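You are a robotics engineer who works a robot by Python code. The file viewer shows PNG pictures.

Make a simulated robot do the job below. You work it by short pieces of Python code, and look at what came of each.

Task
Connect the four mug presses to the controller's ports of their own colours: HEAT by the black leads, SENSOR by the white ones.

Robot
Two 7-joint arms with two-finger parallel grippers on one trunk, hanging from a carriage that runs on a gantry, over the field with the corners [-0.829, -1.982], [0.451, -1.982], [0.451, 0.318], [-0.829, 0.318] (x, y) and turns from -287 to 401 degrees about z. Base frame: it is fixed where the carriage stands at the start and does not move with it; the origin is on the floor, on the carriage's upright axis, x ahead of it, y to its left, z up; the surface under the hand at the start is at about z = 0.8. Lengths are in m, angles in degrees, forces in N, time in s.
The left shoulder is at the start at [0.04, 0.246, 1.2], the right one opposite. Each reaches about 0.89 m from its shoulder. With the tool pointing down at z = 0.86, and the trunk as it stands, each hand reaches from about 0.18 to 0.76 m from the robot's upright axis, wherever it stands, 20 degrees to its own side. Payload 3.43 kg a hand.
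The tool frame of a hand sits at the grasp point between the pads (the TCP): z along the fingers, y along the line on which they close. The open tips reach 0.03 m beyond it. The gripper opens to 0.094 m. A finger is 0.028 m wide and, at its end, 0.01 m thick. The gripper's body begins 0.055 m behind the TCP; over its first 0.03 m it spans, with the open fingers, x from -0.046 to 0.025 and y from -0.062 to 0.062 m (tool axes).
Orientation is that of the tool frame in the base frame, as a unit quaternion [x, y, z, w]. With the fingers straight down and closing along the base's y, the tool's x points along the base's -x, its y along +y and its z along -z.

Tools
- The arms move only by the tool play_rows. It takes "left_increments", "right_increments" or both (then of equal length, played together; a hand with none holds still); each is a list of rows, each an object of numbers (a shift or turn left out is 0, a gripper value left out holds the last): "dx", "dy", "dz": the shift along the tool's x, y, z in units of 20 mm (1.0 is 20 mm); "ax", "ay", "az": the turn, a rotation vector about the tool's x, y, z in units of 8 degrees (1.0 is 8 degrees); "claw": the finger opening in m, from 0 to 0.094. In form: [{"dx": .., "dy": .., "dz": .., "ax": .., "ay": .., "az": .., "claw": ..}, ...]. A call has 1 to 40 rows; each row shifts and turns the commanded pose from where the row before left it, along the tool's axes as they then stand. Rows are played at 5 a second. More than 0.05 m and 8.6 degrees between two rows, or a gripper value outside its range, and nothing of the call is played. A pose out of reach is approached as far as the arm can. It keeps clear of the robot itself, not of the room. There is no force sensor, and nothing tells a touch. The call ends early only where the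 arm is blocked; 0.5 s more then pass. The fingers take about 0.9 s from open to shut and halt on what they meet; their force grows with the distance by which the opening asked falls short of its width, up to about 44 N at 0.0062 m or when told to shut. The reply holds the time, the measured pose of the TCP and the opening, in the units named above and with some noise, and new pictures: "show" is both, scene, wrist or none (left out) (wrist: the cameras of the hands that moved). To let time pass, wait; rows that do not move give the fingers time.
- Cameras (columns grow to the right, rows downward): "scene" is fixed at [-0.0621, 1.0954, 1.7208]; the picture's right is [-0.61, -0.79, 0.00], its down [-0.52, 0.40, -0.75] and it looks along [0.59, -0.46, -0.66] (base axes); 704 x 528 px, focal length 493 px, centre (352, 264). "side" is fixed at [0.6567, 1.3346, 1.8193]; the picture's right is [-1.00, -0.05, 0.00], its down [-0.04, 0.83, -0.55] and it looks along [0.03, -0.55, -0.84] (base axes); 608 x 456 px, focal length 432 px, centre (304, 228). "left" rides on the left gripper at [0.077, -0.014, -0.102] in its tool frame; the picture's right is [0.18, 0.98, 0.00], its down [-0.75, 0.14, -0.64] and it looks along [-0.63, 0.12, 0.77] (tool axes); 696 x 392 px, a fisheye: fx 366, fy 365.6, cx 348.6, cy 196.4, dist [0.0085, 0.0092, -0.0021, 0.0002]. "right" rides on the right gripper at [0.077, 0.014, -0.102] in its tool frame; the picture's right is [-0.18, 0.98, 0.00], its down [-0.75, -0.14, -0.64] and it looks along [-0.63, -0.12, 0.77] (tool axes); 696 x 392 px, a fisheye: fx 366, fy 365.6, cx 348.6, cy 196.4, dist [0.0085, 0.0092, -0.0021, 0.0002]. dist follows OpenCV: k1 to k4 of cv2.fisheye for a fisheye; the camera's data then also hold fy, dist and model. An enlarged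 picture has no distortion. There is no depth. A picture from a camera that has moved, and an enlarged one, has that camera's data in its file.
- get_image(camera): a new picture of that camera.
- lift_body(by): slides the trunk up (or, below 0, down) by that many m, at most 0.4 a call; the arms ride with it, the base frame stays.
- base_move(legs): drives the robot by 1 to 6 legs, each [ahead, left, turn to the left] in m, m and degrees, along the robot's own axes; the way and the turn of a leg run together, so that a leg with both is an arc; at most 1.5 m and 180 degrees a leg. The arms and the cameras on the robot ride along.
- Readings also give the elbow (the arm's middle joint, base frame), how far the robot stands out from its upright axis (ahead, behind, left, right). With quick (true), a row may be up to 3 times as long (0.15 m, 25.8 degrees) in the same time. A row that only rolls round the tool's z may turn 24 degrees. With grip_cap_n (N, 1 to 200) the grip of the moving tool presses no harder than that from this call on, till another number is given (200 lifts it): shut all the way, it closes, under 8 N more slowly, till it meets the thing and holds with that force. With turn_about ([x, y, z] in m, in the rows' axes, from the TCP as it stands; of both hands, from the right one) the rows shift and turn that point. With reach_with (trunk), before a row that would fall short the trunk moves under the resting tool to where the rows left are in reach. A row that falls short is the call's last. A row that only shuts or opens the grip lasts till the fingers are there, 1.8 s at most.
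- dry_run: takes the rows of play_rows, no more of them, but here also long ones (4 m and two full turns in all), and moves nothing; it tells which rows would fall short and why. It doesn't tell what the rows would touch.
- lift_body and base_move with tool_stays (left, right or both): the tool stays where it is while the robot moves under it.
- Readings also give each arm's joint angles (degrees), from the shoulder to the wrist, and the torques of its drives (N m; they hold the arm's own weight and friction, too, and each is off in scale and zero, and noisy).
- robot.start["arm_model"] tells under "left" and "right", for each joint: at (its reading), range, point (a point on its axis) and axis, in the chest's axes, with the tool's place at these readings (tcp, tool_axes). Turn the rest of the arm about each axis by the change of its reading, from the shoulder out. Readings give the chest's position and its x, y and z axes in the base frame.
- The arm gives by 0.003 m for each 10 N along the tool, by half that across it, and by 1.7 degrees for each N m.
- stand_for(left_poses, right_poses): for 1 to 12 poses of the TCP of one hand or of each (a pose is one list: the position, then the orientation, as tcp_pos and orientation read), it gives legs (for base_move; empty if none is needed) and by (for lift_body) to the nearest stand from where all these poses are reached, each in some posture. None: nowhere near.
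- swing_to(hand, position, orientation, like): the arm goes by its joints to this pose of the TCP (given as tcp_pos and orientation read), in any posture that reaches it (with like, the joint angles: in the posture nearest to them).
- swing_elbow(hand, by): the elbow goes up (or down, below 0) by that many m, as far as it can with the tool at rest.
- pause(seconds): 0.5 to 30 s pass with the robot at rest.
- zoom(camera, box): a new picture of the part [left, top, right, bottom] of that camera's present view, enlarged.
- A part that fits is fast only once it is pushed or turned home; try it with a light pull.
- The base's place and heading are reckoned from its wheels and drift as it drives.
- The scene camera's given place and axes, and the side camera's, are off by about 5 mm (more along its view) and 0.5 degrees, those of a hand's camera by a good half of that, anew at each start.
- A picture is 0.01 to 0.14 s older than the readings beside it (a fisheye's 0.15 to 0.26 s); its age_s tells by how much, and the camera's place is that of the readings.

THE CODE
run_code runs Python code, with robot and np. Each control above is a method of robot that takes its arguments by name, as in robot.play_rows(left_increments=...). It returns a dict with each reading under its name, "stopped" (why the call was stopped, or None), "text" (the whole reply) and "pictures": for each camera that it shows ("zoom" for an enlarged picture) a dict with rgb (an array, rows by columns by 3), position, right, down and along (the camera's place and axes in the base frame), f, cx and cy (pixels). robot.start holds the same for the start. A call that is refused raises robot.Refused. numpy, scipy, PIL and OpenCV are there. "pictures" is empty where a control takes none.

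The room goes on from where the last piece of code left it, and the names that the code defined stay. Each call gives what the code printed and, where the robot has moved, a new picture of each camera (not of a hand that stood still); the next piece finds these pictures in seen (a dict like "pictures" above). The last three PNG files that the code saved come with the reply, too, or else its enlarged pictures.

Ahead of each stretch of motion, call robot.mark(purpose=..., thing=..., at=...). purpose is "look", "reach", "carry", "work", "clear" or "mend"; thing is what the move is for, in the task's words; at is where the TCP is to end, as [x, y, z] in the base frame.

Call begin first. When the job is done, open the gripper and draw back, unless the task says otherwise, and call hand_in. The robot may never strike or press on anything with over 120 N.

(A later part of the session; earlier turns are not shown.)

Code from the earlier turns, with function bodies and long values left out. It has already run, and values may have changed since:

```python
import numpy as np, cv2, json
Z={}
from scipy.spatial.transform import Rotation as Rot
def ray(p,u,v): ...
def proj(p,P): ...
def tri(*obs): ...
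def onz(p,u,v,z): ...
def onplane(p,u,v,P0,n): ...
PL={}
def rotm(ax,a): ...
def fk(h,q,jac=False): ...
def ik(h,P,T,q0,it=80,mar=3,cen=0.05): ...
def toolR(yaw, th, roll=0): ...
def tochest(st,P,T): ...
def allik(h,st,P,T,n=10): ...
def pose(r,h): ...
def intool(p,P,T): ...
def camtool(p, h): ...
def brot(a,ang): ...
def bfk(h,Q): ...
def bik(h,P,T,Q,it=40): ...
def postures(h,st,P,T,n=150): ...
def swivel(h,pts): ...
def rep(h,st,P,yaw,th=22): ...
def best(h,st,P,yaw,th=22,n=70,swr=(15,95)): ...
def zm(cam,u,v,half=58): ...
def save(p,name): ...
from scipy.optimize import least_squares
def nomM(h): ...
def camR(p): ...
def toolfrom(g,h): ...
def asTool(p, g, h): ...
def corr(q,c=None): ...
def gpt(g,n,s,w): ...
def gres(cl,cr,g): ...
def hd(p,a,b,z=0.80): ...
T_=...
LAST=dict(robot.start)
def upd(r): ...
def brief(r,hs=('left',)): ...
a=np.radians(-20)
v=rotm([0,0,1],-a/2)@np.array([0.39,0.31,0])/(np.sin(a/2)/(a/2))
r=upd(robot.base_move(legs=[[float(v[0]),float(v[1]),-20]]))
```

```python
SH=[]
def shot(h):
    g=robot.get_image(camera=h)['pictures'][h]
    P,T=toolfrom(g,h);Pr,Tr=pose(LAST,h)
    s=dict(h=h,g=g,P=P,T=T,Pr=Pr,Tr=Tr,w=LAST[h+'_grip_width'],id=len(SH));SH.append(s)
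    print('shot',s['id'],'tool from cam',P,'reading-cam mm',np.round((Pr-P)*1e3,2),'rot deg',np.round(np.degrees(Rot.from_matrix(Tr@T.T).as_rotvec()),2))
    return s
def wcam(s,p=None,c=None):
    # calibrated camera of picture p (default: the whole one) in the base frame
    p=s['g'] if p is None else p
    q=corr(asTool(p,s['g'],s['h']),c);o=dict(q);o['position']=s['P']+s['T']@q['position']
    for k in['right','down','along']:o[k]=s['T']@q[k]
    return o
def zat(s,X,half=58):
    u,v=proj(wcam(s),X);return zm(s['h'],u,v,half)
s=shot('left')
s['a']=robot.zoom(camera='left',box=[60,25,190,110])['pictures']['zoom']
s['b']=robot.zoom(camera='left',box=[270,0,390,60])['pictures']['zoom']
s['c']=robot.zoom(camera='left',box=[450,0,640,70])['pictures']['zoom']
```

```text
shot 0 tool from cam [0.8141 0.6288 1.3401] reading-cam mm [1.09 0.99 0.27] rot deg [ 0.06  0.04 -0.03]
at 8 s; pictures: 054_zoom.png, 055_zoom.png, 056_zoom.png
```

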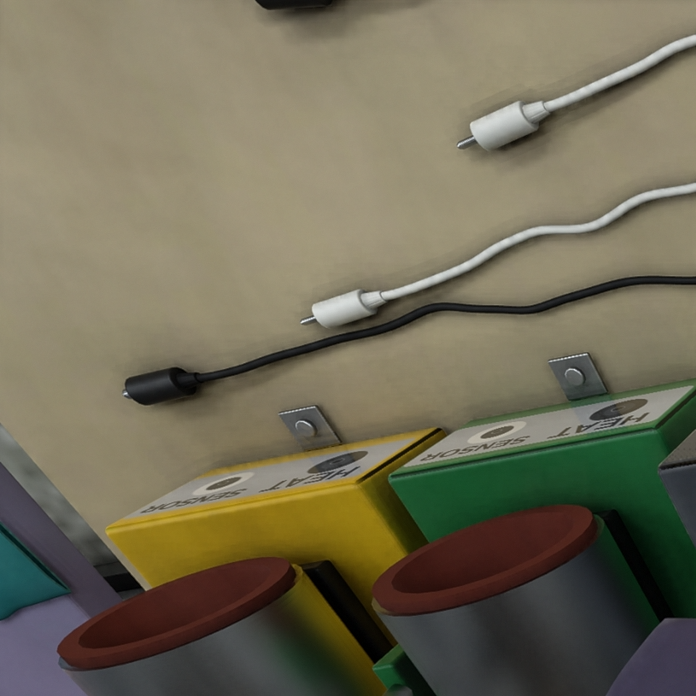

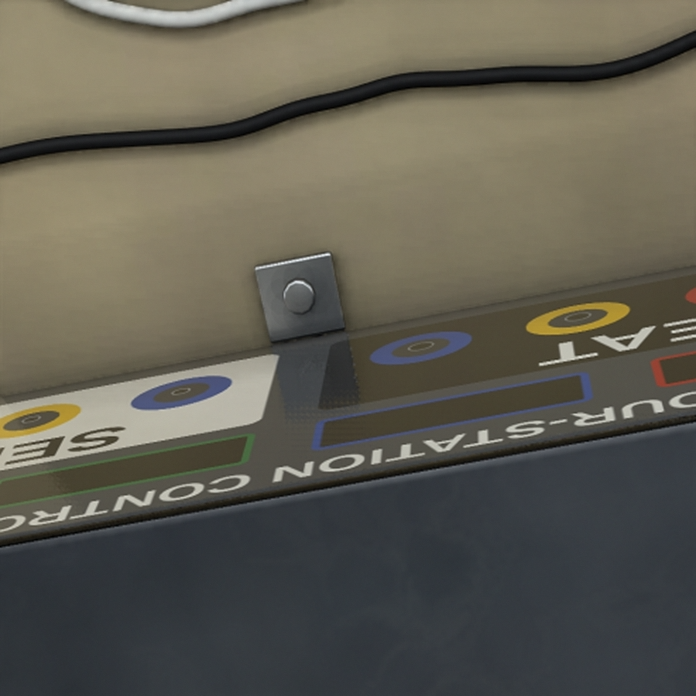

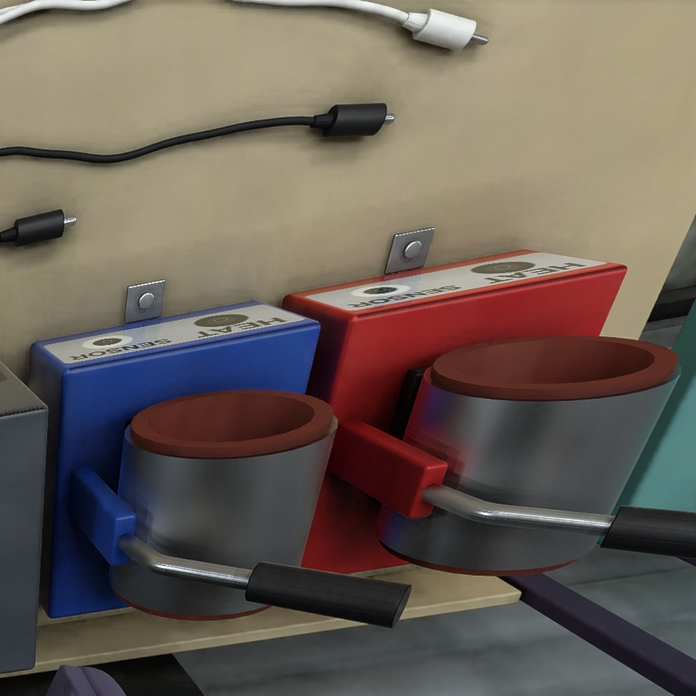

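```python
s=SH[0]
s['obs']={'tabY':('a',304,428),'tabG':('a',573,376),'tabC':('b',299,296),'tabB':('c',146,301),'tabR':('c',413,250),'Hb':('b',421,348),'Hy':('b',578,318),'Sb':('b',181,392),'Sy':('b',30,420)}
for k,(n,u,v) in s['obs'].items(): print(k,onz(wcam(s,s[n]),u,v,0.797 if k[0]=='t' else 0.829))
for k,n,u,v in [('B1R','a',157,387),('WaR','a',342,309),('WbR','a',503,126),('B1L','c',39,227),('B2L','c',357,120),('W1L','c',446,30)]:
    print(k,onz(wcam(s,s[n]),u,v,0.8),PL[k])
print(hd(wcam(s,s['a']),(200,378),(124,394)))
ST=lambda:(LAST['robot x, y, heading'][0],LAST['robot x, y, heading'][1],LAST['robot x, y, heading'][2],LAST['chest position'][2])
for P,yaw in [([0.835,0.07,0.93],-90),([0.844,0.02,0.83],-90),([0.76,0.4,0.93],-40),([0.86,0.592,0.856],0),([0.82,0.78,0.83],90),([0.86,0.904,0.856],0)]:
    rep('left',ST(),np.array(P),yaw)
```

```text
tabY [0.8692 0.0832 0.797 ]
tabG [0.8688 0.2504 0.797 ]
tabC [0.8686 0.5649 0.797 ]
tabB [0.8685 0.8785 0.797 ]
tabR [0.8685 1.0458 0.797 ]
Hb [0.8817 0.6011 0.829 ]
Hy [0.8815 0.6479 0.829 ]
Sb [0.8816 0.5279 0.829 ]
Sy [0.8815 0.4807 0.829 ]
B1R [0.8346 0.0208 0.8   ] [0.8436 0.0106 0.7945]
WaR [0.8158 0.1493 0.8   ] [0.8248 0.1389 0.7952]
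WbR [0.7551 0.2816 0.8   ] [0.764  0.2694 0.7945]
B1L [0.8146 0.8047 0.8   ] [0.8223 0.7953 0.7996]
B2L [0.7935 0.9891 0.8   ] [0.8008 0.9775 0.7986]
W1L [0.7607 1.0271 0.8   ] [0.7663 1.0176 0.7999]
(np.float64(-89.47518856340649), np.float64(0.04837839333544429))
l [0.84 0.07]  -90  -30:  2( -40) -15:  8(   6)   0: 13(  20)  15: 12(  32)  30: 13(  46)  45: 16(  56)  60: 21(  63)  75: 22(  66)  90: 32(  79) 105: 31(  85) 120: 24(  96) 135: 10( 107)
l [0.84 0.02]  -90  -30:  0( -46) -15:  3( -34)   0:  9(  -8)  15: 11(   1)  30: 13(  16)  45: 14(  27)  60: 14(  36)  75: 14(  43)  90: 14(  55) 105: 13(  67) 120: 12(  82) 135:  6( 100)
l [0.76 0.4 ]  -40  -30:  9( -93)                              15:  2(  78)  30: 10(  85)  45: 15(  90)  60: 14(  94)  75: 14( 101)  90: 13( 109) 105: 13( 117) 120:  3( 125)              
l [0.86 0.59]    0  -30:  2( -28) -15: 10(  -3)   0: 22(  25)  15: 35(  48)  30: 35(  54)  45: 35(  67)  60: 35(  81)  75: 34(  97)  90: 34( 101) 105: 34( 114) 120: 33( 123) 135:  0( 134)
l [0.82 0.78]   90  -30: 13( -13) -15: 13(   2)   0: 20(  17)  15: 33(  42)  30: 34( 128)  45: 27( 141)  60: 11( 160)                90:  7(-164) 105: 16(-155) 120: 24(-147) 135: 29(-142)
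l [0.86 0.9 ]    0  -30: 34( -40) -15: 37( -26)   0: 27(  -7)  15: 21(   6)  30: 20(  28)  45:  1(  33)  60: 27(  45)  75: 31(  53)  90: 22(  65) 105: 16(  74) 120:  7(  87)
at 8 s; pictures: none, as the robot has not moved
```

```python
from scipy.interpolate import BSpline
def topar(P,T):
    # x,y,z,yaw,lean,roll
    M=T@np.array([[-1,0,0],[0,1,0],[0,0,-1.]]).T
    yaw,roll,p=Rot.from_matrix(M).as_euler('ZXY',degrees=True)
    return np.r_[P,yaw,-p,roll]
def frompar(w): return np.array(w[:3],float),toolR(w[3],w[4],w[5] if len(w)>5 else 0)
def cur(h): return topar(*pose(LAST,h))
def curve(W,n=600):
    W=np.array([np.r_[w,np.zeros(6-len(w))] for w in W],float);k=min(3,len(W)-1) if len(W)>3 else len(W)-1;k=min(k,2)
    t=np.r_[np.zeros(k),np.linspace(0,1,len(W)-k+1),np.ones(k)]
    return BSpline(t,W,k)(np.linspace(0,1,n))
def clen(C,vp,vr):
    d=np.diff(C,axis=0);return np.r_[0,np.cumsum(np.maximum(np.linalg.norm(d[:,:3],axis=1)/vp,np.linalg.norm(d[:,3:],axis=1)/vr)+1e-9)]
def ease(N):
    if N<=2:return np.linspace(0,1,N+1)
    v=np.minimum(np.minimum(np.arange(N)+0.7,(N-np.arange(N))-0.4)/2.2,1);return np.r_[0,np.cumsum(v)]/v.sum()
def nrows(L):
    N=max(1,int(np.ceil(L)))
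    while np.diff(ease(N)).max()*L>1:N+=1
    return N
def sample(C,s,N):
    u=ease(N)*s[-1];return np.array([np.interp(u,s,C[:,j]) for j in range(6)]).T
def torows(S):
    rows=[];P,T=frompar(S[0])
    for w in S[1:]:
        P2,T2=frompar(w);d=T.T@(P2-P)/0.02;a=np.degrees(Rot.from_matrix(T.T@T2).as_rotvec())/8
        rows.append(dict(dx=float(d[0]),dy=float(d[1]),dz=float(d[2]),ax=float(a[0]),ay=float(a[1]),az=float(a[2])));P,T=P2,T2
    return rows
def plan(paths,vp=0.04,vr=8.0,claw=None,start=None):
    Cs={h:curve([cur(h) if not start else start[h]]+list(W)) for h,W in paths.items()};ss={h:clen(C,vp,vr) for h,C in Cs.items()}
    N=max(nrows(s[-1]) for s in ss.values());out={};Ss={}
    for h in Cs:
        Ss[h]=sample(Cs[h],ss[h],N);out[h+'_increments']=torows(Ss[h])
        if claw and h in claw:
            c=claw[h];fr,w=(c if isinstance(c,tuple) else (0,c));out[h+'_increments'][min(int(fr*N),N-1)]['claw']=float(w)
    return out,Ss
def dry(h,W):
    rows=torows([cur(h)]+[np.r_[w,np.zeros(6-len(w))] for w in W]);return robot.dry_run(**{h+'_increments':rows})['text']
print(cur('left'))
seq=[[0.80,0.3,1.08,-60,15],[0.83,0.07,0.93,-90,21],[0.834,0.03,0.828,-90,21],[0.825,0.06,0.93,-90,21],[0.77,0.3,0.93,-55,21],[0.73,0.52,0.91,-10,22],[0.76,0.60,0.88,0,22],[0.853,0.601,0.856,0,22],[0.83,0.62,0.92,0,22],[0.81,0.75,0.91,70,22],[0.814,0.79,0.828,91,22],[0.81,0.80,0.89,80,22],[0.78,0.9,0.88,10,22],[0.853,0.913,0.856,0,22]]
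print(dry('left',seq))
```

```text
[  0.8152   0.6298   1.3404 -20.1687   0.1129   0.0201]
left hand would fall short: row 2, 3, 4, 5, 6, 7, 8, 9, 10 (row 2: joint 1, 2 at its end (1 is at the shoulder); short by 0.263 m and 28.0 degrees; another posture of the arm reaches the last pose; with reach_with the robot looks for a place from which the rows are in reach)
at 8 s; pictures: scene, side
```

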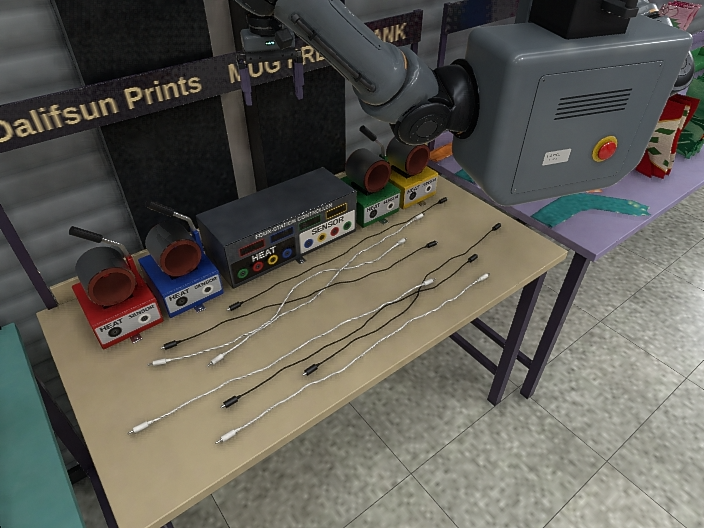

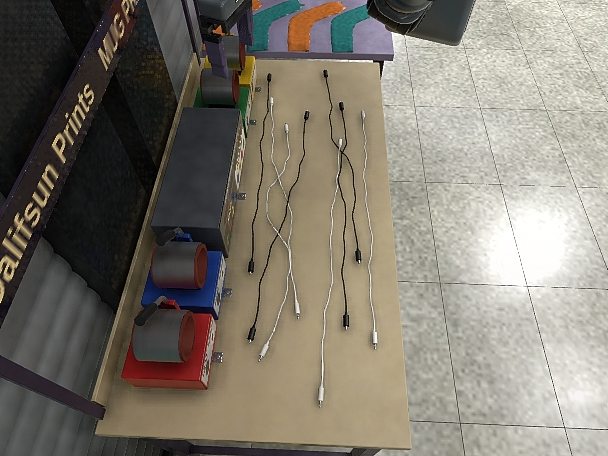

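```python
def toworld(st,p): return rotm([0,0,1],np.radians(st[2]))@p+np.array([st[0],st[1],st[3]])
def listq(h,w,st=None,n=400):
    st=st or ST();P,T=frompar(np.r_[w,np.zeros(6-len(w))]);Q,mar,pts=postures(h,st,P,T,n);sw=swivel(h,pts);out=[]
    for lo in range(0,135,15):
        for fam in (0,1):
            k=np.where((sw>=lo)&(sw<lo+15)&((Q[:,1]>90)==fam)&(mar>0))[0]
            if len(k):
                j=k[np.argmax(mar[k])];out.append(Q[j]);print('  sw',int(sw[j]),'mar',int(mar[j]),np.round(Q[j]),'elbow',np.round(toworld(st,pts[j,3]),2))
    return out
for w in [[0.81,0.14,0.98,-85,21],[0.834,0.03,0.828,-90,21],[0.853,0.601,0.856,0,22],[0.814,0.79,0.828,91,22],[0.853,0.913,0.856,0,22]]:
    print(w);o=listq('left',w)
    if w[1]==0.14:Q1=o
```

```text
[0.81, 0.14, 0.98, -85, 21]
  sw 0 mar 1 [  19.   -8.  -41.   93.   83. -105. -103.] elbow [0.61 0.42 1.07]
  sw 59 mar 3 [ 47.  17. -59.  93. -81. -39.  78.] elbow [0.77 0.51 1.16]
  sw 73 mar 11 [ 57.  21. -73.  95. -72. -30.  83.] elbow [0.8  0.52 1.21]
  sw 89 mar 21 [ 69.  22. -89.  97. -62. -22.  90.] elbow [0.83 0.52 1.26]
  sw 104 mar 33 [  82.   20. -107.   99.  -51.  -14.   98.] elbow [0.84 0.5  1.32]
  sw 108 mar 35 [  84.   20. -110.   99.  -48.  -13.  100.] elbow [0.84 0.5  1.33]
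  sw 120 mar 24 [  93.   15. -122.  100.  -38.   -8.  106.] elbow [0.84 0.47 1.38]
[0.834, 0.03, 0.828, -90, 21]
  sw 14 mar 10 [ 30. -12. -30.  47. -34. -57.  -5.] elbow [0.65 0.38 1.11]
  sw 29 mar 13 [ 35.  -9. -39.  44. -41. -50.   8.] elbow [0.68 0.39 1.12]
  sw 43 mar 15 [ 40.  -8. -49.  42. -46. -43.  20.] elbow [0.7  0.39 1.13]
  sw 59 mar 16 [ 45.  -6. -62.  41. -48. -33.  32.] elbow [0.72 0.38 1.15]
  sw 74 mar 17 [ 51.  -6. -75.  41. -49. -23.  44.] elbow [0.73 0.38 1.17]
  sw 80 mar 17 [ 53.  -6. -81.  41. -48. -19.  49.] elbow [0.74 0.38 1.18]
  sw 91 mar 17 [ 57.  -6. -92.  42. -46. -12.  57.] elbow [0.75 0.37 1.19]
  sw 105 mar 16 [  63.   -7. -107.   44.  -41.   -3.   70.] elbow [0.76 0.36 1.22]
  sw 121 mar 13 [  69.   -9. -124.   47.  -33.    5.   86.] elbow [0.76 0.35 1.24]
[0.853, 0.601, 0.856, 0, 22]
  sw 13 mar 22 [-19.  -0.  34. 110. -38. -67.  28.] elbow [0.43 0.57 1.05]
  sw 29 mar 34 [-23.  12.  26. 109. -45. -63.  48.] elbow [0.44 0.64 1.06]
  sw 39 mar 34 [-25.  20.  21. 109. -46. -59.  59.] elbow [0.45 0.68 1.08]
  sw 45 mar 34 [-26.  25.  18. 109. -45. -57.  64.] elbow [0.46 0.71 1.09]
  sw 62 mar 34 [-28.  39.   9. 109. -43. -52.  78.] elbow [0.49 0.76 1.13]
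  sw 76 mar 34 [-27.  50.  -0. 110. -39. -48.  89.] elbow [0.53 0.8  1.17]
  sw 90 mar 33 [-24.  61. -12. 110. -35. -44.  99.] elbow [0.57 0.82 1.21]
  sw 106 mar 33 [ -6.  74. -39. 110. -28. -40. 111.] elbow [0.63 0.82 1.26]
  sw 120 mar 33 [ 40.  78. -93. 111. -21. -38. 121.] elbow [0.68 0.81 1.3 ]
[0.814, 0.79, 0.828, 91, 22]
  sw 14 mar 26 [ -8.   8.  30.  89.  58. -77.  25.] elbow [0.51 0.59 1.04]
  sw 23 mar 33 [-14.  11.  28.  92.  41. -81.  45.] elbow [0.49 0.62 1.05]
  sw 43 mar 35 [-20.  22.  34.  91. -47. -80. 130.] elbow [0.48 0.69 1.08]
  sw 48 mar 27 [-20.  26.  32.  90. -56. -78. 141.] elbow [0.49 0.71 1.09]
  sw 60 mar 13 [-21.  34.  26.  88. -66. -72. 159.] elbow [0.51 0.74 1.11]
  sw 104 mar 5 [ -18.   64.  -10.   88.  -65.  -46. -167.] elbow [0.59 0.82 1.22]
  sw 119 mar 14 [  -6.   73.  -33.   89.  -59.  -37. -157.] elbow [0.63 0.82 1.26]
  sw 134 mar 23 [  32.   78.  -82.   90.  -52.  -29. -148.] elbow [0.67 0.81 1.3 ]
[0.853, 0.913, 0.856, 0, 22]
  sw 2 mar 26 [  5.  19.  85.  69. -57. -70.  -8.] elbow [0.58 0.65 1.07]
  sw 16 mar 20 [ -2.  23.  77.  67. -64. -62.   6.] elbow [0.56 0.68 1.08]
  sw 44 mar 19 [-16.  31.  60.  67. -64. -42.  27.] elbow [0.52 0.74 1.11]
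  sw 53 mar 21 [-20.  34.  55.  68. -63. -36.  33.] elbow [0.51 0.75 1.12]
  sw 57 mar 3 [ 157.  144. -128.   68.  -62.  -33.   35.] elbow [0.51 0.76 1.13]
  sw 74 mar 28 [-31.  43.  42.  70. -56. -22.  46.] elbow [0.5  0.8  1.17]
  sw 68 mar 7 [ 152.  139. -134.   69.  -58.  -26.   43.] elbow [0.5  0.78 1.15]
  sw 82 mar 30 [-35.  47.  38.  71. -52. -17.  52.] elbow [0.5  0.81 1.19]
  sw 77 mar 7 [ 148.  136. -139.   70.  -55.  -21.   48.] elbow [0.5  0.8  1.17]
  sw 91 mar 26 [-39.  51.  33.  72. -48. -13.  58.] elbow [0.5  0.82 1.21]
  sw 105 mar 18 [-47.  59.  26.  74. -39.  -5.  68.] elbow [0.52 0.84 1.25]
  sw 120 mar 10 [-55.  68.  20.  76. -29.   1.  80.] elbow [0.54 0.85 1.29]
at 8 s; pictures: none, as the robot has not moved
```

```python
def jpath(h,q0,q1,n=11):
    st=ST()
    for u in np.linspace(0,1,n):
        q=np.array(q0)*(1-u)+np.array(q1)*u;P,T,J,pts=fk(h,q,True);Rz=rotm([0,0,1],np.radians(st[2]))
        print('   ',np.round(topar(toworld(st,P),Rz@T),2),'elbow',np.round(toworld(st,pts[3]),2))
w1=[0.82,0.11,0.96,-88,21]
Q1=listq('left',w1)
for q in Q1[-5:-1]:
    print(np.round(q));jpath('left',LAST['left_joint angles'],q,9)
```

```text
sw 42 mar 0 [ 38.   7. -43.  81. -84. -50.  61.] elbow [0.73 0.47 1.13]
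  sw 59 mar 8 [ 48.  13. -60.  83. -76. -38.  69.] elbow [0.77 0.49 1.16]
  sw 74 mar 15 [ 57.  16. -75.  85. -68. -28.  76.] elbow [0.8  0.49 1.2 ]
  sw 89 mar 24 [ 68.  17. -90.  87. -60. -20.  83.] elbow [0.82 0.49 1.25]
  sw 102 mar 32 [  77.   16. -104.   89.  -51.  -13.   90.] elbow [0.83 0.48 1.3 ]
  sw 108 mar 37 [  82.   15. -110.   90.  -47.  -10.   94.] elbow [0.84 0.47 1.32]
  sw 120 mar 25 [  90.   11. -122.   91.  -38.   -5.  101.] elbow [0.84 0.45 1.36]
[ 57.  16. -75.  85. -68. -28.  76.]
    [  0.81   0.63   1.34 -20.13  -0.    -0.09] elbow [0.55 0.77 1.61]
    [  0.86   0.64   1.29 -22.61   6.63  -8.61] elbow [0.58 0.82 1.54]
    [  0.89   0.62   1.22 -26.39  11.67 -15.12] elbow [0.61 0.84 1.46]
    [  0.92   0.58   1.15 -31.84  15.32 -19.54] elbow [0.65 0.84 1.38]
    [  0.93   0.51   1.08 -39.34  17.99 -21.63] elbow [0.7  0.8  1.31]
    [  0.93   0.41   1.02 -49.09  20.09 -21.05] elbow [0.74 0.75 1.25]
    [  0.91   0.31   0.98 -60.83  21.63 -17.38] elbow [0.77 0.67 1.22]
    [  0.87   0.2    0.96 -73.98  22.19 -10.36] elbow [0.79 0.58 1.2 ]
    [  0.82   0.11   0.96 -88.    21.     0.  ] elbow [0.8  0.49 1.2 ]
[ 68.  17. -90.  87. -60. -20.  83.]
    [  0.81   0.63   1.34 -20.13  -0.    -0.09] elbow [0.55 0.77 1.61]
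    [  0.85   0.64   1.28 -21.67   6.42 -10.28] elbow [0.57 0.82 1.54]
    [  0.89   0.62   1.22 -25.19  11.34 -18.37] elbow [0.61 0.84 1.46]
    [  0.91   0.57   1.14 -30.9   15.11 -23.97] elbow [0.65 0.84 1.38]
    [  0.92   0.48   1.08 -39.    18.17 -26.63] elbow [0.7  0.8  1.31]
    [  0.92   0.39   1.03 -49.4   20.74 -25.83] elbow [0.75 0.74 1.27]
    [  0.89   0.28   0.99 -61.49  22.53 -21.15] elbow [0.79 0.67 1.24]
    [  0.86   0.19   0.97 -74.47  22.88 -12.44] elbow [0.81 0.58 1.24]
    [  0.82   0.11   0.96 -88.    21.     0.  ] elbow [0.82 0.49 1.25]
[  77.   16. -104.   89.  -51.  -13.   90.]
    [  0.81   0.63   1.34 -20.13  -0.    -0.09] elbow [0.55 0.77 1.61]
    [  0.85   0.64   1.28 -20.97   6.38 -11.91] elbow [0.57 0.82 1.53]
    [  0.88   0.61   1.21 -24.4   11.28 -21.49] elbow [0.61 0.85 1.45]
    [  0.91   0.55   1.14 -30.48  15.22 -28.2 ] elbow [0.65 0.84 1.38]
    [  0.91   0.46   1.08 -39.25  18.67 -31.34] elbow [0.71 0.8  1.32]
    [  0.9    0.35   1.03 -50.28  21.62 -30.28] elbow [0.76 0.73 1.28]
    [  0.88   0.26   1.   -62.55  23.49 -24.6 ] elbow [0.8  0.65 1.26]
    [  0.84   0.17   0.98 -75.14  23.5  -14.33] elbow [0.83 0.57 1.27]
    [  0.82   0.11   0.96 -88.    21.    -0.  ] elbow [0.83 0.48 1.3 ]
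[  82.   15. -110.   90.  -47.  -10.   94.]
    [  0.81   0.63   1.34 -20.13  -0.    -0.09] elbow [0.55 0.77 1.61]
    [  0.85   0.64   1.28 -20.69   6.39 -12.74] elbow [0.57 0.83 1.53]
    [  0.88   0.6    1.21 -24.12  11.31 -23.08] elbow [0.61 0.85 1.45]
    [  0.9    0.54   1.14 -30.43  15.37 -30.32] elbow [0.66 0.83 1.37]
    [  0.91   0.44   1.08 -39.58  19.   -33.69] elbow [0.71 0.79 1.32]
    [  0.9    0.34   1.04 -50.91  22.11 -32.47] elbow [0.77 0.73 1.28]
    [  0.87   0.24   1.01 -63.22  23.96 -26.28] elbow [0.81 0.65 1.27]
    [  0.84   0.16   0.98 -75.55  23.77 -15.24] elbow [0.83 0.56 1.29]
    [  0.82   0.11   0.96 -88.    21.    -0.  ] elbow [0.84 0.47 1.32]
at 8 s; pictures: none, as the robot has not moved
```

```python
w1=[0.74,0.25,0.99,-72,20]
Q1=listq('left',w1)
for q in Q1[-4:-2]:
    print(np.round(q));jpath('left',LAST['left_joint angles'],q,9)
```

```text
sw 3 mar 14 [  -5.    7.  -37.  126.   43. -101.  -56.] elbow [0.51 0.55 1.04]
  sw 15 mar 11 [   4.   14.  -48.  124.   67. -104.  -65.] elbow [0.57 0.57 1.05]
  sw 71 mar 1 [ 47.  35. -69. 123. -83. -41. 110.] elbow [0.78 0.61 1.19]
  sw 89 mar 16 [ 67.  37. -92. 124. -67. -35. 115.] elbow [0.82 0.61 1.26]
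  sw 93 mar 19 [ 71.  37. -98. 124. -63. -33. 116.] elbow [0.83 0.6  1.28]
  sw 105 mar 18 [  84.   33. -112.  125.  -53.  -30.  120.] elbow [0.84 0.58 1.33]
  sw 122 mar 17 [  99.   25. -130.  126.  -39.  -26.  126.] elbow [0.85 0.53 1.4 ]
[ 67.  37. -92. 124. -67. -35. 115.]
    [  0.81   0.63   1.34 -20.13  -0.    -0.09] elbow [0.55 0.77 1.61]
    [  0.83   0.64   1.28 -19.38   3.32  -5.91] elbow [0.57 0.82 1.55]
    [  0.84   0.63   1.21 -20.83   5.45 -10.86] elbow [0.59 0.84 1.48]
    [  0.85   0.58   1.14 -24.62   7.13 -14.53] elbow [0.63 0.84 1.41]
    [  0.85   0.52   1.09 -30.79   9.02 -16.5 ] elbow [0.67 0.83 1.36]
    [  0.83   0.44   1.04 -39.17  11.48 -16.37] elbow [0.71 0.79 1.31]
    [  0.81   0.37   1.02 -49.27  14.45 -13.72] elbow [0.76 0.74 1.28]
    [  0.78   0.3    1.   -60.41  17.49  -8.27] elbow [0.79 0.68 1.26]
    [  0.74   0.25   0.99 -72.    20.     0.  ] elbow [0.82 0.61 1.26]
[ 71.  37. -98. 124. -63. -33. 116.]
    [  0.81   0.63   1.34 -20.13  -0.    -0.09] elbow [0.55 0.77 1.61]
    [  0.83   0.64   1.28 -19.21   3.55  -6.44] elbow [0.57 0.82 1.55]
    [  0.84   0.62   1.21 -20.66   5.88 -11.89] elbow [0.59 0.84 1.48]
    [  0.85   0.58   1.14 -24.55   7.76 -15.94] elbow [0.63 0.85 1.41]
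    [  0.85   0.51   1.09 -30.89   9.84 -18.11] elbow [0.67 0.83 1.35]
    [  0.83   0.43   1.05 -39.43  12.41 -17.92] elbow [0.72 0.79 1.31]
    [  0.81   0.36   1.02 -49.59  15.33 -14.95] elbow [0.76 0.74 1.28]
    [  0.77   0.3    1.   -60.64  18.07  -8.96] elbow [0.8  0.67 1.27]
    [  0.74   0.25   0.99 -72.    20.     0.  ] elbow [0.83 0.6  1.28]
at 8 s; pictures: none, as the robot has not moved
```

```python
def quat(T): return [float(x) for x in Rot.from_matrix(T).as_quat()]
P,T=frompar(w1+[0])
robot.mark(purpose='reach',thing='right plug of the black lead nearest the presses',at=[0.834,0.03,0.83])
r=upd(robot.swing_to(hand='left',position=[float(x) for x in P],orientation=quat(T),like=[67,37,-92,124,-67,-35,115]));brief(r)
print(cur('left'))
print(dry('left',seq[1:]))
s=shot('left')
```

```text
Traceback (most recent call last):
  File "code26", line 5, in <module>
    r=upd(robot.swing_to(hand='left',position=[float(x) for x in P],orientation=quat(T),like=[67,37,-92,124,-67,-35,115]));brief(r)
          ~~~~~~~~~~~~~~^^^^^^^^^^^^^^^^^^^^^^^^^^^^^^^^^^^^^^^^^^^^^^^^^^^^^^^^^^^^^^^^^^^^^^^^^^^^^^^^^^^^^^^^^^^^^^^^^
Refused: it found no way there; nothing moved
at 8 s; pictures: scene, side
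```

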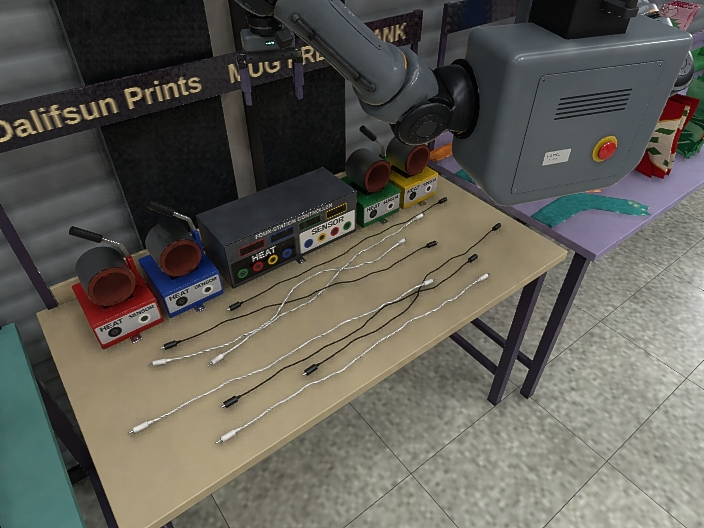

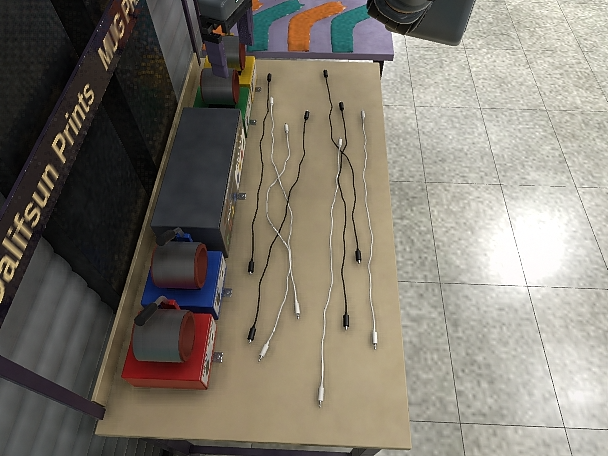

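```python
def sf(h,W):
    ps=[list(map(float,w[:3]))+quat(frompar(np.r_[w,np.zeros(6-len(w))])[1]) for w in W]
    try:return robot.stand_for(**{h+'_poses':ps})['text']
    except Exception as e:return str(e)
for w in [w1,[0.82,0.11,0.96,-88,21],[0.834,0.03,0.828,-90,21],[0.853,0.601,0.856,0,22],[0.814,0.79,0.828,91,22]]:
    print(w,sf('left',[w]));print('   ',dry('left',[w]))
print(dry('left',[[0.80,0.58,1.1,-30,15],[0.79,0.5,0.98,-50,20],[0.79,0.3,0.95,-75,21],[0.83,0.07,0.93,-90,21],[0.834,0.03,0.828,-90,21]]))
```

```text
[0.74, 0.25, 0.99, -72, 20] legs: []
by: 0.0
    left hand would fall short: row 1 (row 1: joint 4 at its end (1 is at the shoulder); short by 0.351 m and 37.0 degrees; another posture of the arm reaches the last pose; with reach_with the robot looks for a place from which the rows are in reach)
[0.82, 0.11, 0.96, -88, 21] legs: []
by: 0.0
    left hand would fall short: row 1 (row 1: joint 1, 2 at its end (1 is at the shoulder); short by 0.203 m and 22.0 degrees; another posture of the arm reaches the last pose; with reach_with the robot looks for a place from which the rows are in reach)
[0.834, 0.03, 0.828, -90, 21] legs: [[0.0629, 0.0079, 0.0]]
by: -0.1
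    left hand would fall short: row 1 (row 1: joint 1, 2 at its end (1 is at the shoulder); short by 0.353 m and 33.0 degrees; another posture of the arm reaches the last pose; with reach_with the robot looks for a place from which the rows are in reach)
[0.853, 0.601, 0.856, 0, 22] legs: []
by: 0.0
    every row is in reach
[0.814, 0.79, 0.828, 91, 22] legs: []
by: 0.0
    left hand would fall short: row 1 (row 1: joint 5, 7 at its end (1 is at the shoulder); short by 0.266 m and 56.0 degrees; another posture of the arm reaches the last pose; with reach_with the robot looks for a place from which the rows are in reach)
every row is in reach
at 8 s; pictures: scene, side
```

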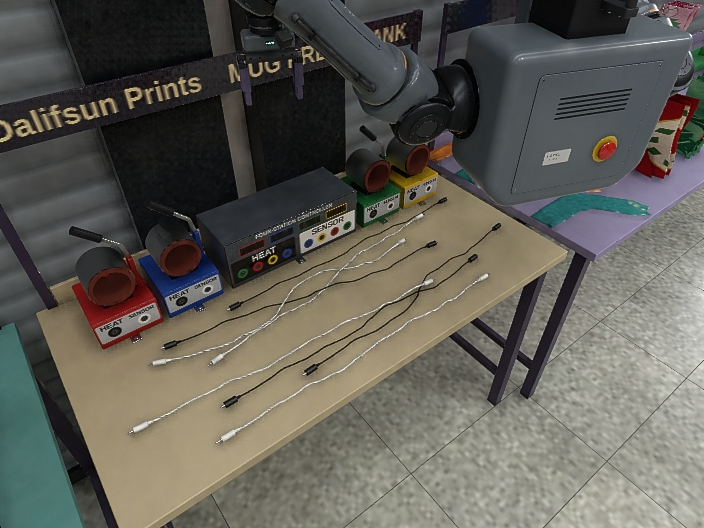

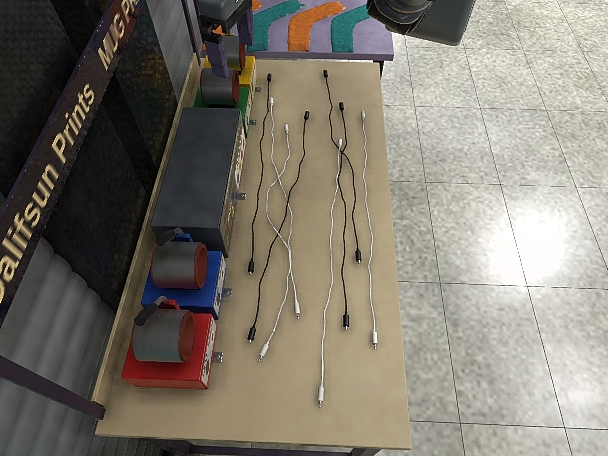

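```python
W=[[0.80,0.60,1.08,-28,15],[0.785,0.48,0.97,-52,20],[0.79,0.25,0.95,-80,21],[0.828,0.085,0.925,-90,21]]
kw,Ss=plan({'left':W},vp=0.045,claw={'left':(0.2,0.03)})
print(len(kw['left_increments']),robot.dry_run(**kw)['text'])
pre=[list(x) for x in Ss['left'][[4,8,11,14,17,-1]]]
print(np.array(pre))
print(dry('left',pre+seq[2:]))
```

```text
20 every row is in reach
[[  0.8069   0.6095   1.204  -25.1827   7.8563   0.0099]
 [  0.7939   0.5508   1.0369 -37.8245  16.9342   0.0002]
 [  0.7869   0.4361   0.9718 -56.8092  19.9374   0.    ]
 [  0.7911   0.3034   0.954  -72.845   20.7215   0.    ]
 [  0.8098   0.1717   0.9376 -84.2196  20.9625   0.    ]
 [  0.828    0.085    0.925  -90.      21.       0.    ]]
left hand would fall short: row 14 (row 14: joint 7 at its end (1 is at the shoulder); short by 0.049 m and 26.0 degrees; another posture of the arm reaches the last pose; with reach_with the robot looks for a place from which the rows are in reach)
at 8 s; pictures: scene, side
```

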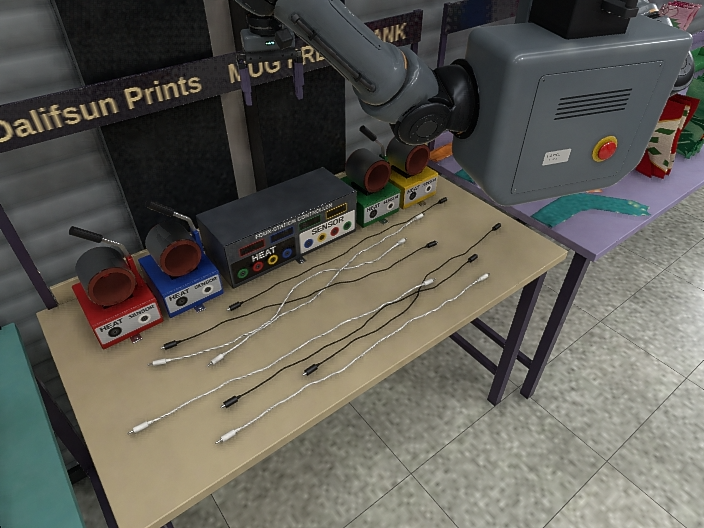

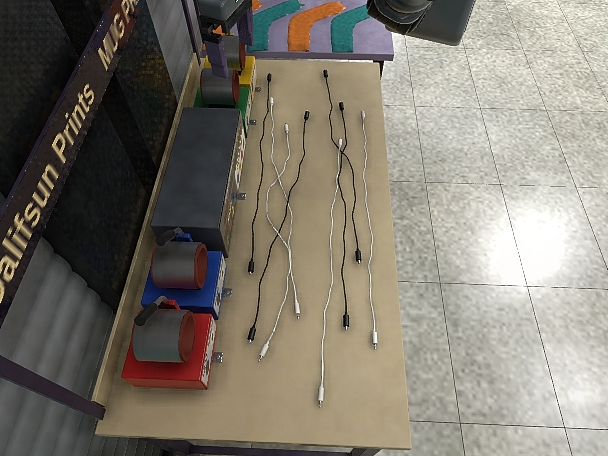

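```python
def go(paths,vp=0.04,vr=8.0,claw=None,check=True,tail=None,**extra):
    kw,Ss=plan(paths,vp,vr,claw)
    if tail:
        for h in paths: kw[h+'_increments']+=tail.get(h,[{'dx':0.0}]*len(list(tail.values())[0]))
    if check:
        t=robot.dry_run(**kw)['text']
        if not t.startswith('every row'): print('NOT MOVED:',t);return None
    r=upd(robot.play_rows(**kw,**extra));brief(r,tuple(paths))
    for h in paths: print(h,'rows',len(kw[h+'_increments']),'at',np.round(cur(h),4),'miss',np.round((cur(h)-Ss[h][-1])*[1e3,1e3,1e3,1,1,1],2))
    return r
robot.mark(purpose='reach',thing='right plug of the black lead nearest the presses',at=[0.834,0.03,0.83])
r=go({'left':W},vp=0.045,claw={'left':(0.2,0.03)})
s=shot('left')
s['a']=zat(s,[0.8346,0.0208,0.80]);s['b']=zat(s,[0.875,0.06,0.815],70)
```

```text
stopped: None | t 12.7 | base [0.3858, 0.3113, -20.1] chest z 1.3779
left [0.828, 0.084, 0.9247] [0.697, 0.694, -0.128, 0.127] w 0.0302 q [51.2, 10.0, -68.1, 73.5, -66.5, -32.4, 61.6] elbow [0.7764, 0.4658, 1.1734]
left rows 20 at [  0.828    0.084    0.9247 -90.2537  20.7765  -0.0359] miss [ 0.   -1.   -0.3  -0.25 -0.22 -0.04]
shot 1 tool from cam [0.8276 0.0841 0.925 ] reading-cam mm [ 0.36 -0.11 -0.33] rot deg [ 0.24 -0.11 -0.05]
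at 13 s; pictures: scene, left, side, 079_zoom.png, 080_zoom.png
```

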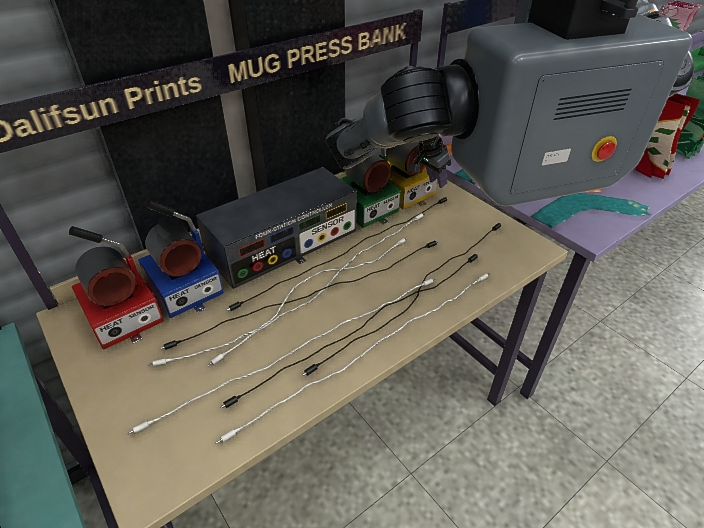

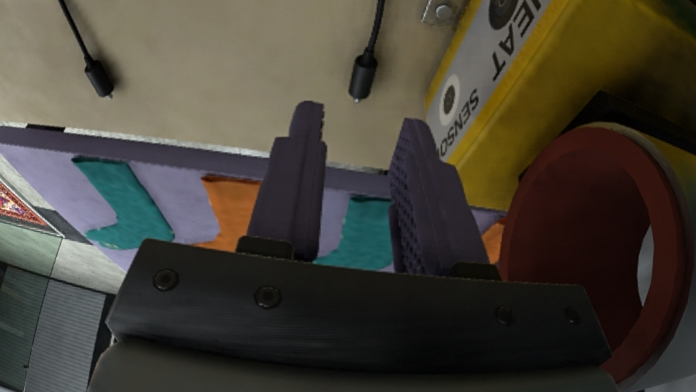

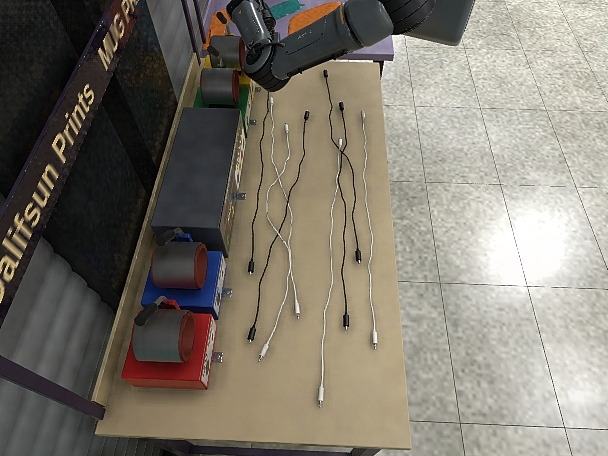

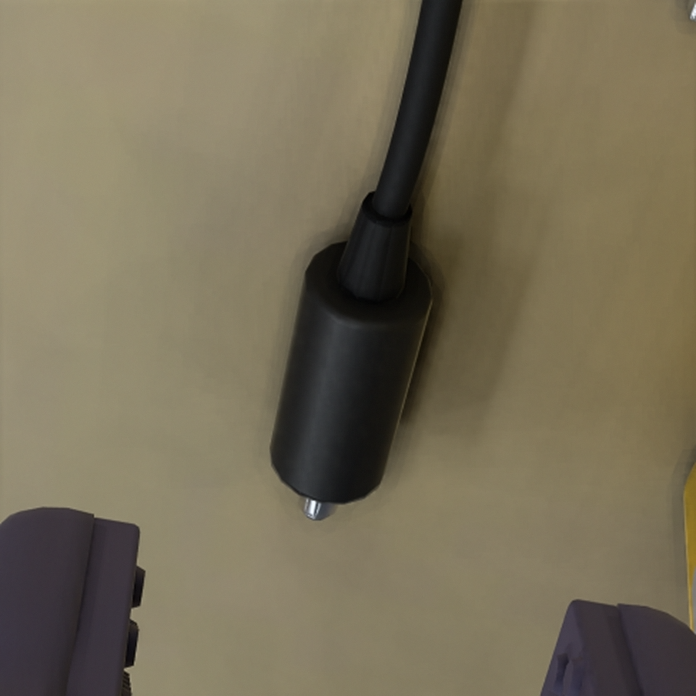

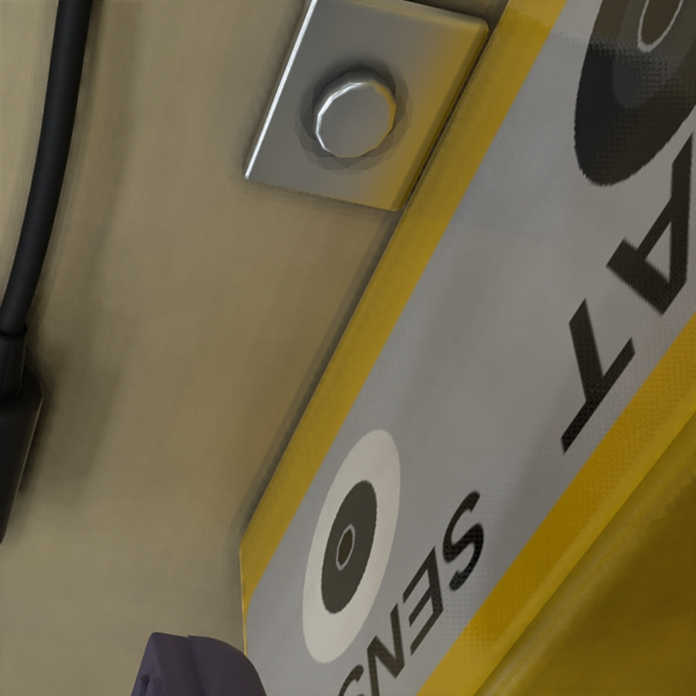

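```python
from scipy.ndimage import map_coordinates, gaussian_filter
from scipy.spatial import ConvexHull
def projn(p,X):
    d=np.atleast_2d(X)-p['position'];c=np.stack([d@p['right'],d@p['down'],d@p['along']],1)
    if p.get('model')=='fisheye':return np.array([proj(p,x) for x in np.atleast_2d(X)])
    return np.stack([p['cx']+p['f']*c[:,0]/c[:,2],p['cy']+p.get('fy',p['f'])*c[:,1]/c[:,2]],1)
def basis(a):
    a=a/np.linalg.norm(a);u=np.cross(a,[0.3,0.2,0.93]);u/=np.linalg.norm(u);return a,u,np.cross(a,u)
DIM={'B':dict(R=0.0075,L=0.030,pin=0.012,pr=0.0023,rel=0.012),'W':dict(R=0.00625,L=0.030,pin=0.017,pr=0.00175,rel=0.012)}
def contour(p,C,a,R,L,bev=0.0004):
    # silhouette points of the body (3D), with kinds: 0 sides, 1 front arc, 2 rear arc
    a=a/np.linalg.norm(a);v=p['position']-C;vp=v-(v@a)*a;d=np.linalg.norm(vp);e1=vp/d;e2=np.cross(a,e1)
    ph=np.arccos(R/d);X=[];N=[];K=[]
    for sg in(1,-1):
        n=np.cos(ph)*e1+sg*np.sin(ph)*e2
        for t in np.linspace(-0.44,0.44,22): X.append(C+a*t*L+R*n);N.append(n);K.append(0)
    for end in(1,-1):
        facing=(p['position']-(C+a*end*L/2))@(a*end)>0
        for t in np.linspace(-1,1,21):
            an=t*ph*0.93 if not facing else np.pi-t*(np.pi-ph)*0.93
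            n=np.cos(an)*e1+np.sin(an)*e2
            X.append(C+a*end*(L/2-bev*0.5)+(R-bev*0.5)*n);N.append(n*0.7+a*end*0.7);K.append(1 if end==1 else 2)
    return np.array(X),np.array(N),np.array(K)
def feat(p,kind):
    key='_f'+kind
    if key not in p:
        im=np.asarray(p['rgb'],np.float32)+4
        if kind=='B':F=np.sqrt(im[...,0]+im[...,1])*10           # plug darker than all around
        else:F=(im[...,0]-im[...,2])/(im[...,0]+im[...,2])*600    # plug less yellow than the table
        p[key]=gaussian_filter(F,1.0)
    return p[key]
def edges(p,src,C,a,R,L,kind,rad,mask=None):
    X,N,K=contour(p,C,a,R,L);uv=projn(p,X);n=np.zeros_like(uv)
    for idx in(np.arange(22),np.arange(22,44),np.arange(44,65),np.arange(65,86)):
        t=np.gradient(uv[idx],axis=0);n[idx]=np.stack([t[:,1],-t[:,0]],1)
    n/=np.linalg.norm(n,axis=1,keepdims=True)+1e-12;c=projn(p,C)[0];n*=np.sign(((uv-c)*n).sum(1))[:,None]
    F=feat(src,kind);ts=np.arange(-rad,rad+.01,0.5);pts=uv[:,None]+ts[None,:,None]*n[:,None]
    v=map_coordinates(F,[pts[...,1]-0.5,pts[...,0]-0.5],order=1,mode='nearest');g=np.gradient(v,axis=1)*2
    j=np.clip(g.argmax(1),1,len(ts)-2);i=np.arange(len(j));gm=g[i,j];den=g[i,j-1]-2*gm+g[i,j+1]
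    off=np.where(den<0,0.5*(g[i,j-1]-g[i,j+1])/np.where(den<0,den,-1),0);e=uv+(ts[j]+np.clip(off,-1,1)*0.5)[:,None]*n
    H,W_=F.shape;ok=(gm>3.0)&(e[:,0]>3)&(e[:,0]<W_-3)&(e[:,1]>3)&(e[:,1]<H-3)
    if mask is not None:ok&=mask(X,K)
    return e,n,ok,K
def dirv(yaw,pit): y,p=np.radians([yaw,pit]);return np.array([np.cos(y)*np.cos(p),np.sin(y)*np.cos(p),np.sin(p)])
def draw(p,src,C,a,kind,E=None,extra=()):
    d=DIM[kind];im=np.ascontiguousarray(np.asarray(src['rgb'],np.uint8)).copy()
    X,N,K=contour(p,C,a,d['R'],d['L'])
    for u,v in projn(p,X): cv2.circle(im,(int((u-.5)*16),int((v-.5)*16)),16,(0,255,0),-1,cv2.LINE_AA,4)
    for t in(d['L']/2+d['pin'],d['L']/2+d['pin']-d['pr'],-d['L']/2-d['rel']):
        u,v=projn(p,C+a*t)[0];cv2.drawMarker(im,(int(u),int(v)),(255,0,0),cv2.MARKER_CROSS,9,1)
    if E is not None:
        for (u,v) in E[0][E[2]]: cv2.circle(im,(int((u-.5)*16),int((v-.5)*16)),12,(255,0,255),-1,cv2.LINE_AA,4)
    for X in extra:
        u,v=projn(p,X)[0];cv2.drawMarker(im,(int(u),int(v)),(0,255,255),cv2.MARKER_CROSS,13,1)
    return im
def fitplug(views,x0,free,kind,prior=None,rads=(22,10,4,3),make=None,mask=None):
    # x = cx,cy,cz,yaw,pitch,R,L ; views: (camera, picture)
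    x=np.array(x0,float);free=list(free);make=make or (lambda x:(x[:3],dirv(x[3],x[4])))
    sc=np.array([1e-3,1e-3,1e-3,1,1,1e-3,1e-3])
    for rad in rads:
        C,a=make(x);Es=[edges(p,src,C,a,x[5],x[6],kind,rad,mask) for p,src in views]
        def f(z):
            y=x.copy();y[free]=z*sc[free];C,a=make(y);r=[]
            for (p,src),(e,n,ok,K) in zip(views,Es):
                X,_,_=contour(p,C,a,y[5],y[6]);r.append((((projn(p,X)-e)*n).sum(1))[ok])
            if prior:r.append(np.array([(y[i]-m)/s_ for i,(m,s_) in prior.items()]))
            return np.concatenate(r)
        so=least_squares(f,x[free]/sc[free],loss='cauchy',f_scale=max(0.8,rad/6));x[free]=so.x*sc[free]
    return x,Es,float(np.median(np.abs(so.fun))),int((np.abs(so.fun)<1.5).sum())
s0,s1=SH[0],SH[1]
c1=wcam(s1,s1['a']);c0=wcam(s0,s0['a'])
X=onz(c1,351,372,0.8);print(X,tri((c1,351,372),(c0,157,387)))
print('tab',tri((wcam(s1,s1['b']),354,119),(c0,304,428)))
print('Ysensor',tri((wcam(s1,s1['b']),345,547),(c0,222,484)))
x,Es,m,n=fitplug([(c1,s1['a'])],[*X,-90,0,0.0075,0.03],[0,1,3,5,6],'B');print(x,m,n)
x,Es,m,n=fitplug([(c1,s1['a']),(c0,s0['a'])],x,[0,1,2,3,5,6],'B',rads=(8,4,3));print(np.round(x,5),m,n)
DIM['B'].update(R=x[5],L=x[6])
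save(np.hstack([draw(c1,s1['a'],x[:3],dirv(x[3],x[4]),'B',Es[0]),draw(c0,s0['a'],x[:3],dirv(x[3],x[4]),'B',Es[1])]),'a.png');xB1R=x
```

```text
[0.8358 0.0214 0.8   ] (array([0.8348, 0.0235, 0.8026]), [0.0007, 0.0007])
tab (array([0.8692, 0.0873, 0.8027]), [0.0012, 0.0012])
Ysensor (array([0.8799, 0.0554, 0.842 ]), [0.0008, 0.0008])
[  0.8354   0.0205   0.8    -88.9391   0.       0.0077   0.0296] 0.2367487427863991 77
[  0.8365   0.0126   0.7912 -88.9278   0.       0.008    0.0309] 0.3795677307408116 112
at 13 s; pictures: a.png
```

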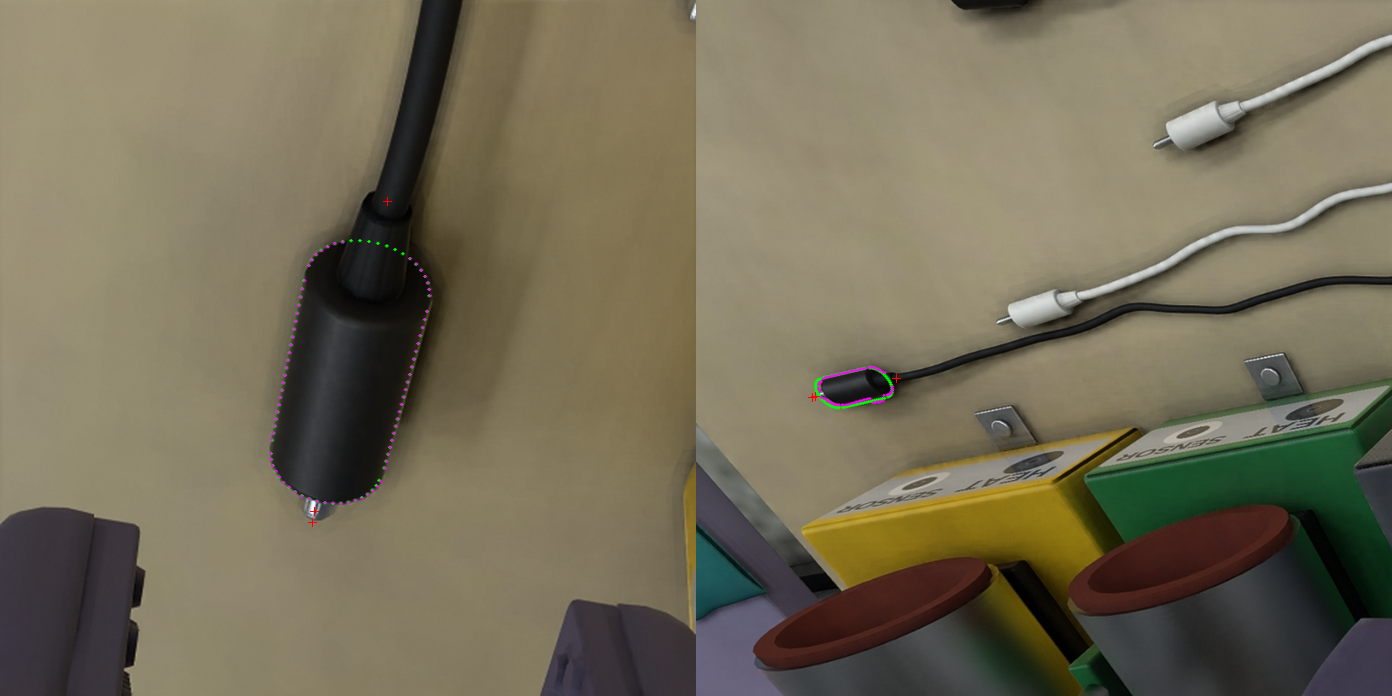

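```python
def rectify(p,src,X,half=0.02,res=0.0001):
    t=np.arange(-half,half+1e-9,res);Y,Zz=np.meshgrid(-t,-t)
    P=np.stack([np.full(Y.size,X[0]),X[1]+Y.ravel(),X[2]+Zz.ravel()],1);uv=projn(p,P).astype(np.float32)-0.5
    return cv2.remap(np.asarray(src['rgb'],np.uint8),uv[:,0].reshape(Y.shape),uv[:,1].reshape(Y.shape),cv2.INTER_CUBIC)
Fz={}
for n,(u,v) in dict(r=(130,325),b=(194,294),h=(264,264),s=(328,234)).items(): Fz['sc'+n]=zm('scene',u,v,58)
X1=onplane(wcam(s1,s1['b']),345,547,[0.8816,0,0],np.array([1.,0,0]));print(X1)
ims=[rectify(wcam(s1,s1['b']),s1['b'],X1),rectify(Fz['scr'],Fz['scr'],[0.8864,1.0711,0.8329]),rectify(Fz['sch'],Fz['sch'],[0.8892,0.5917,0.829]),rectify(Fz['scs'],Fz['scs'],[0.8894,0.5187,0.8284])]
save(np.hstack(ims),'a.png')
```

```text
[0.8816 0.0517 0.8392]
at 13 s; pictures: a.png
```

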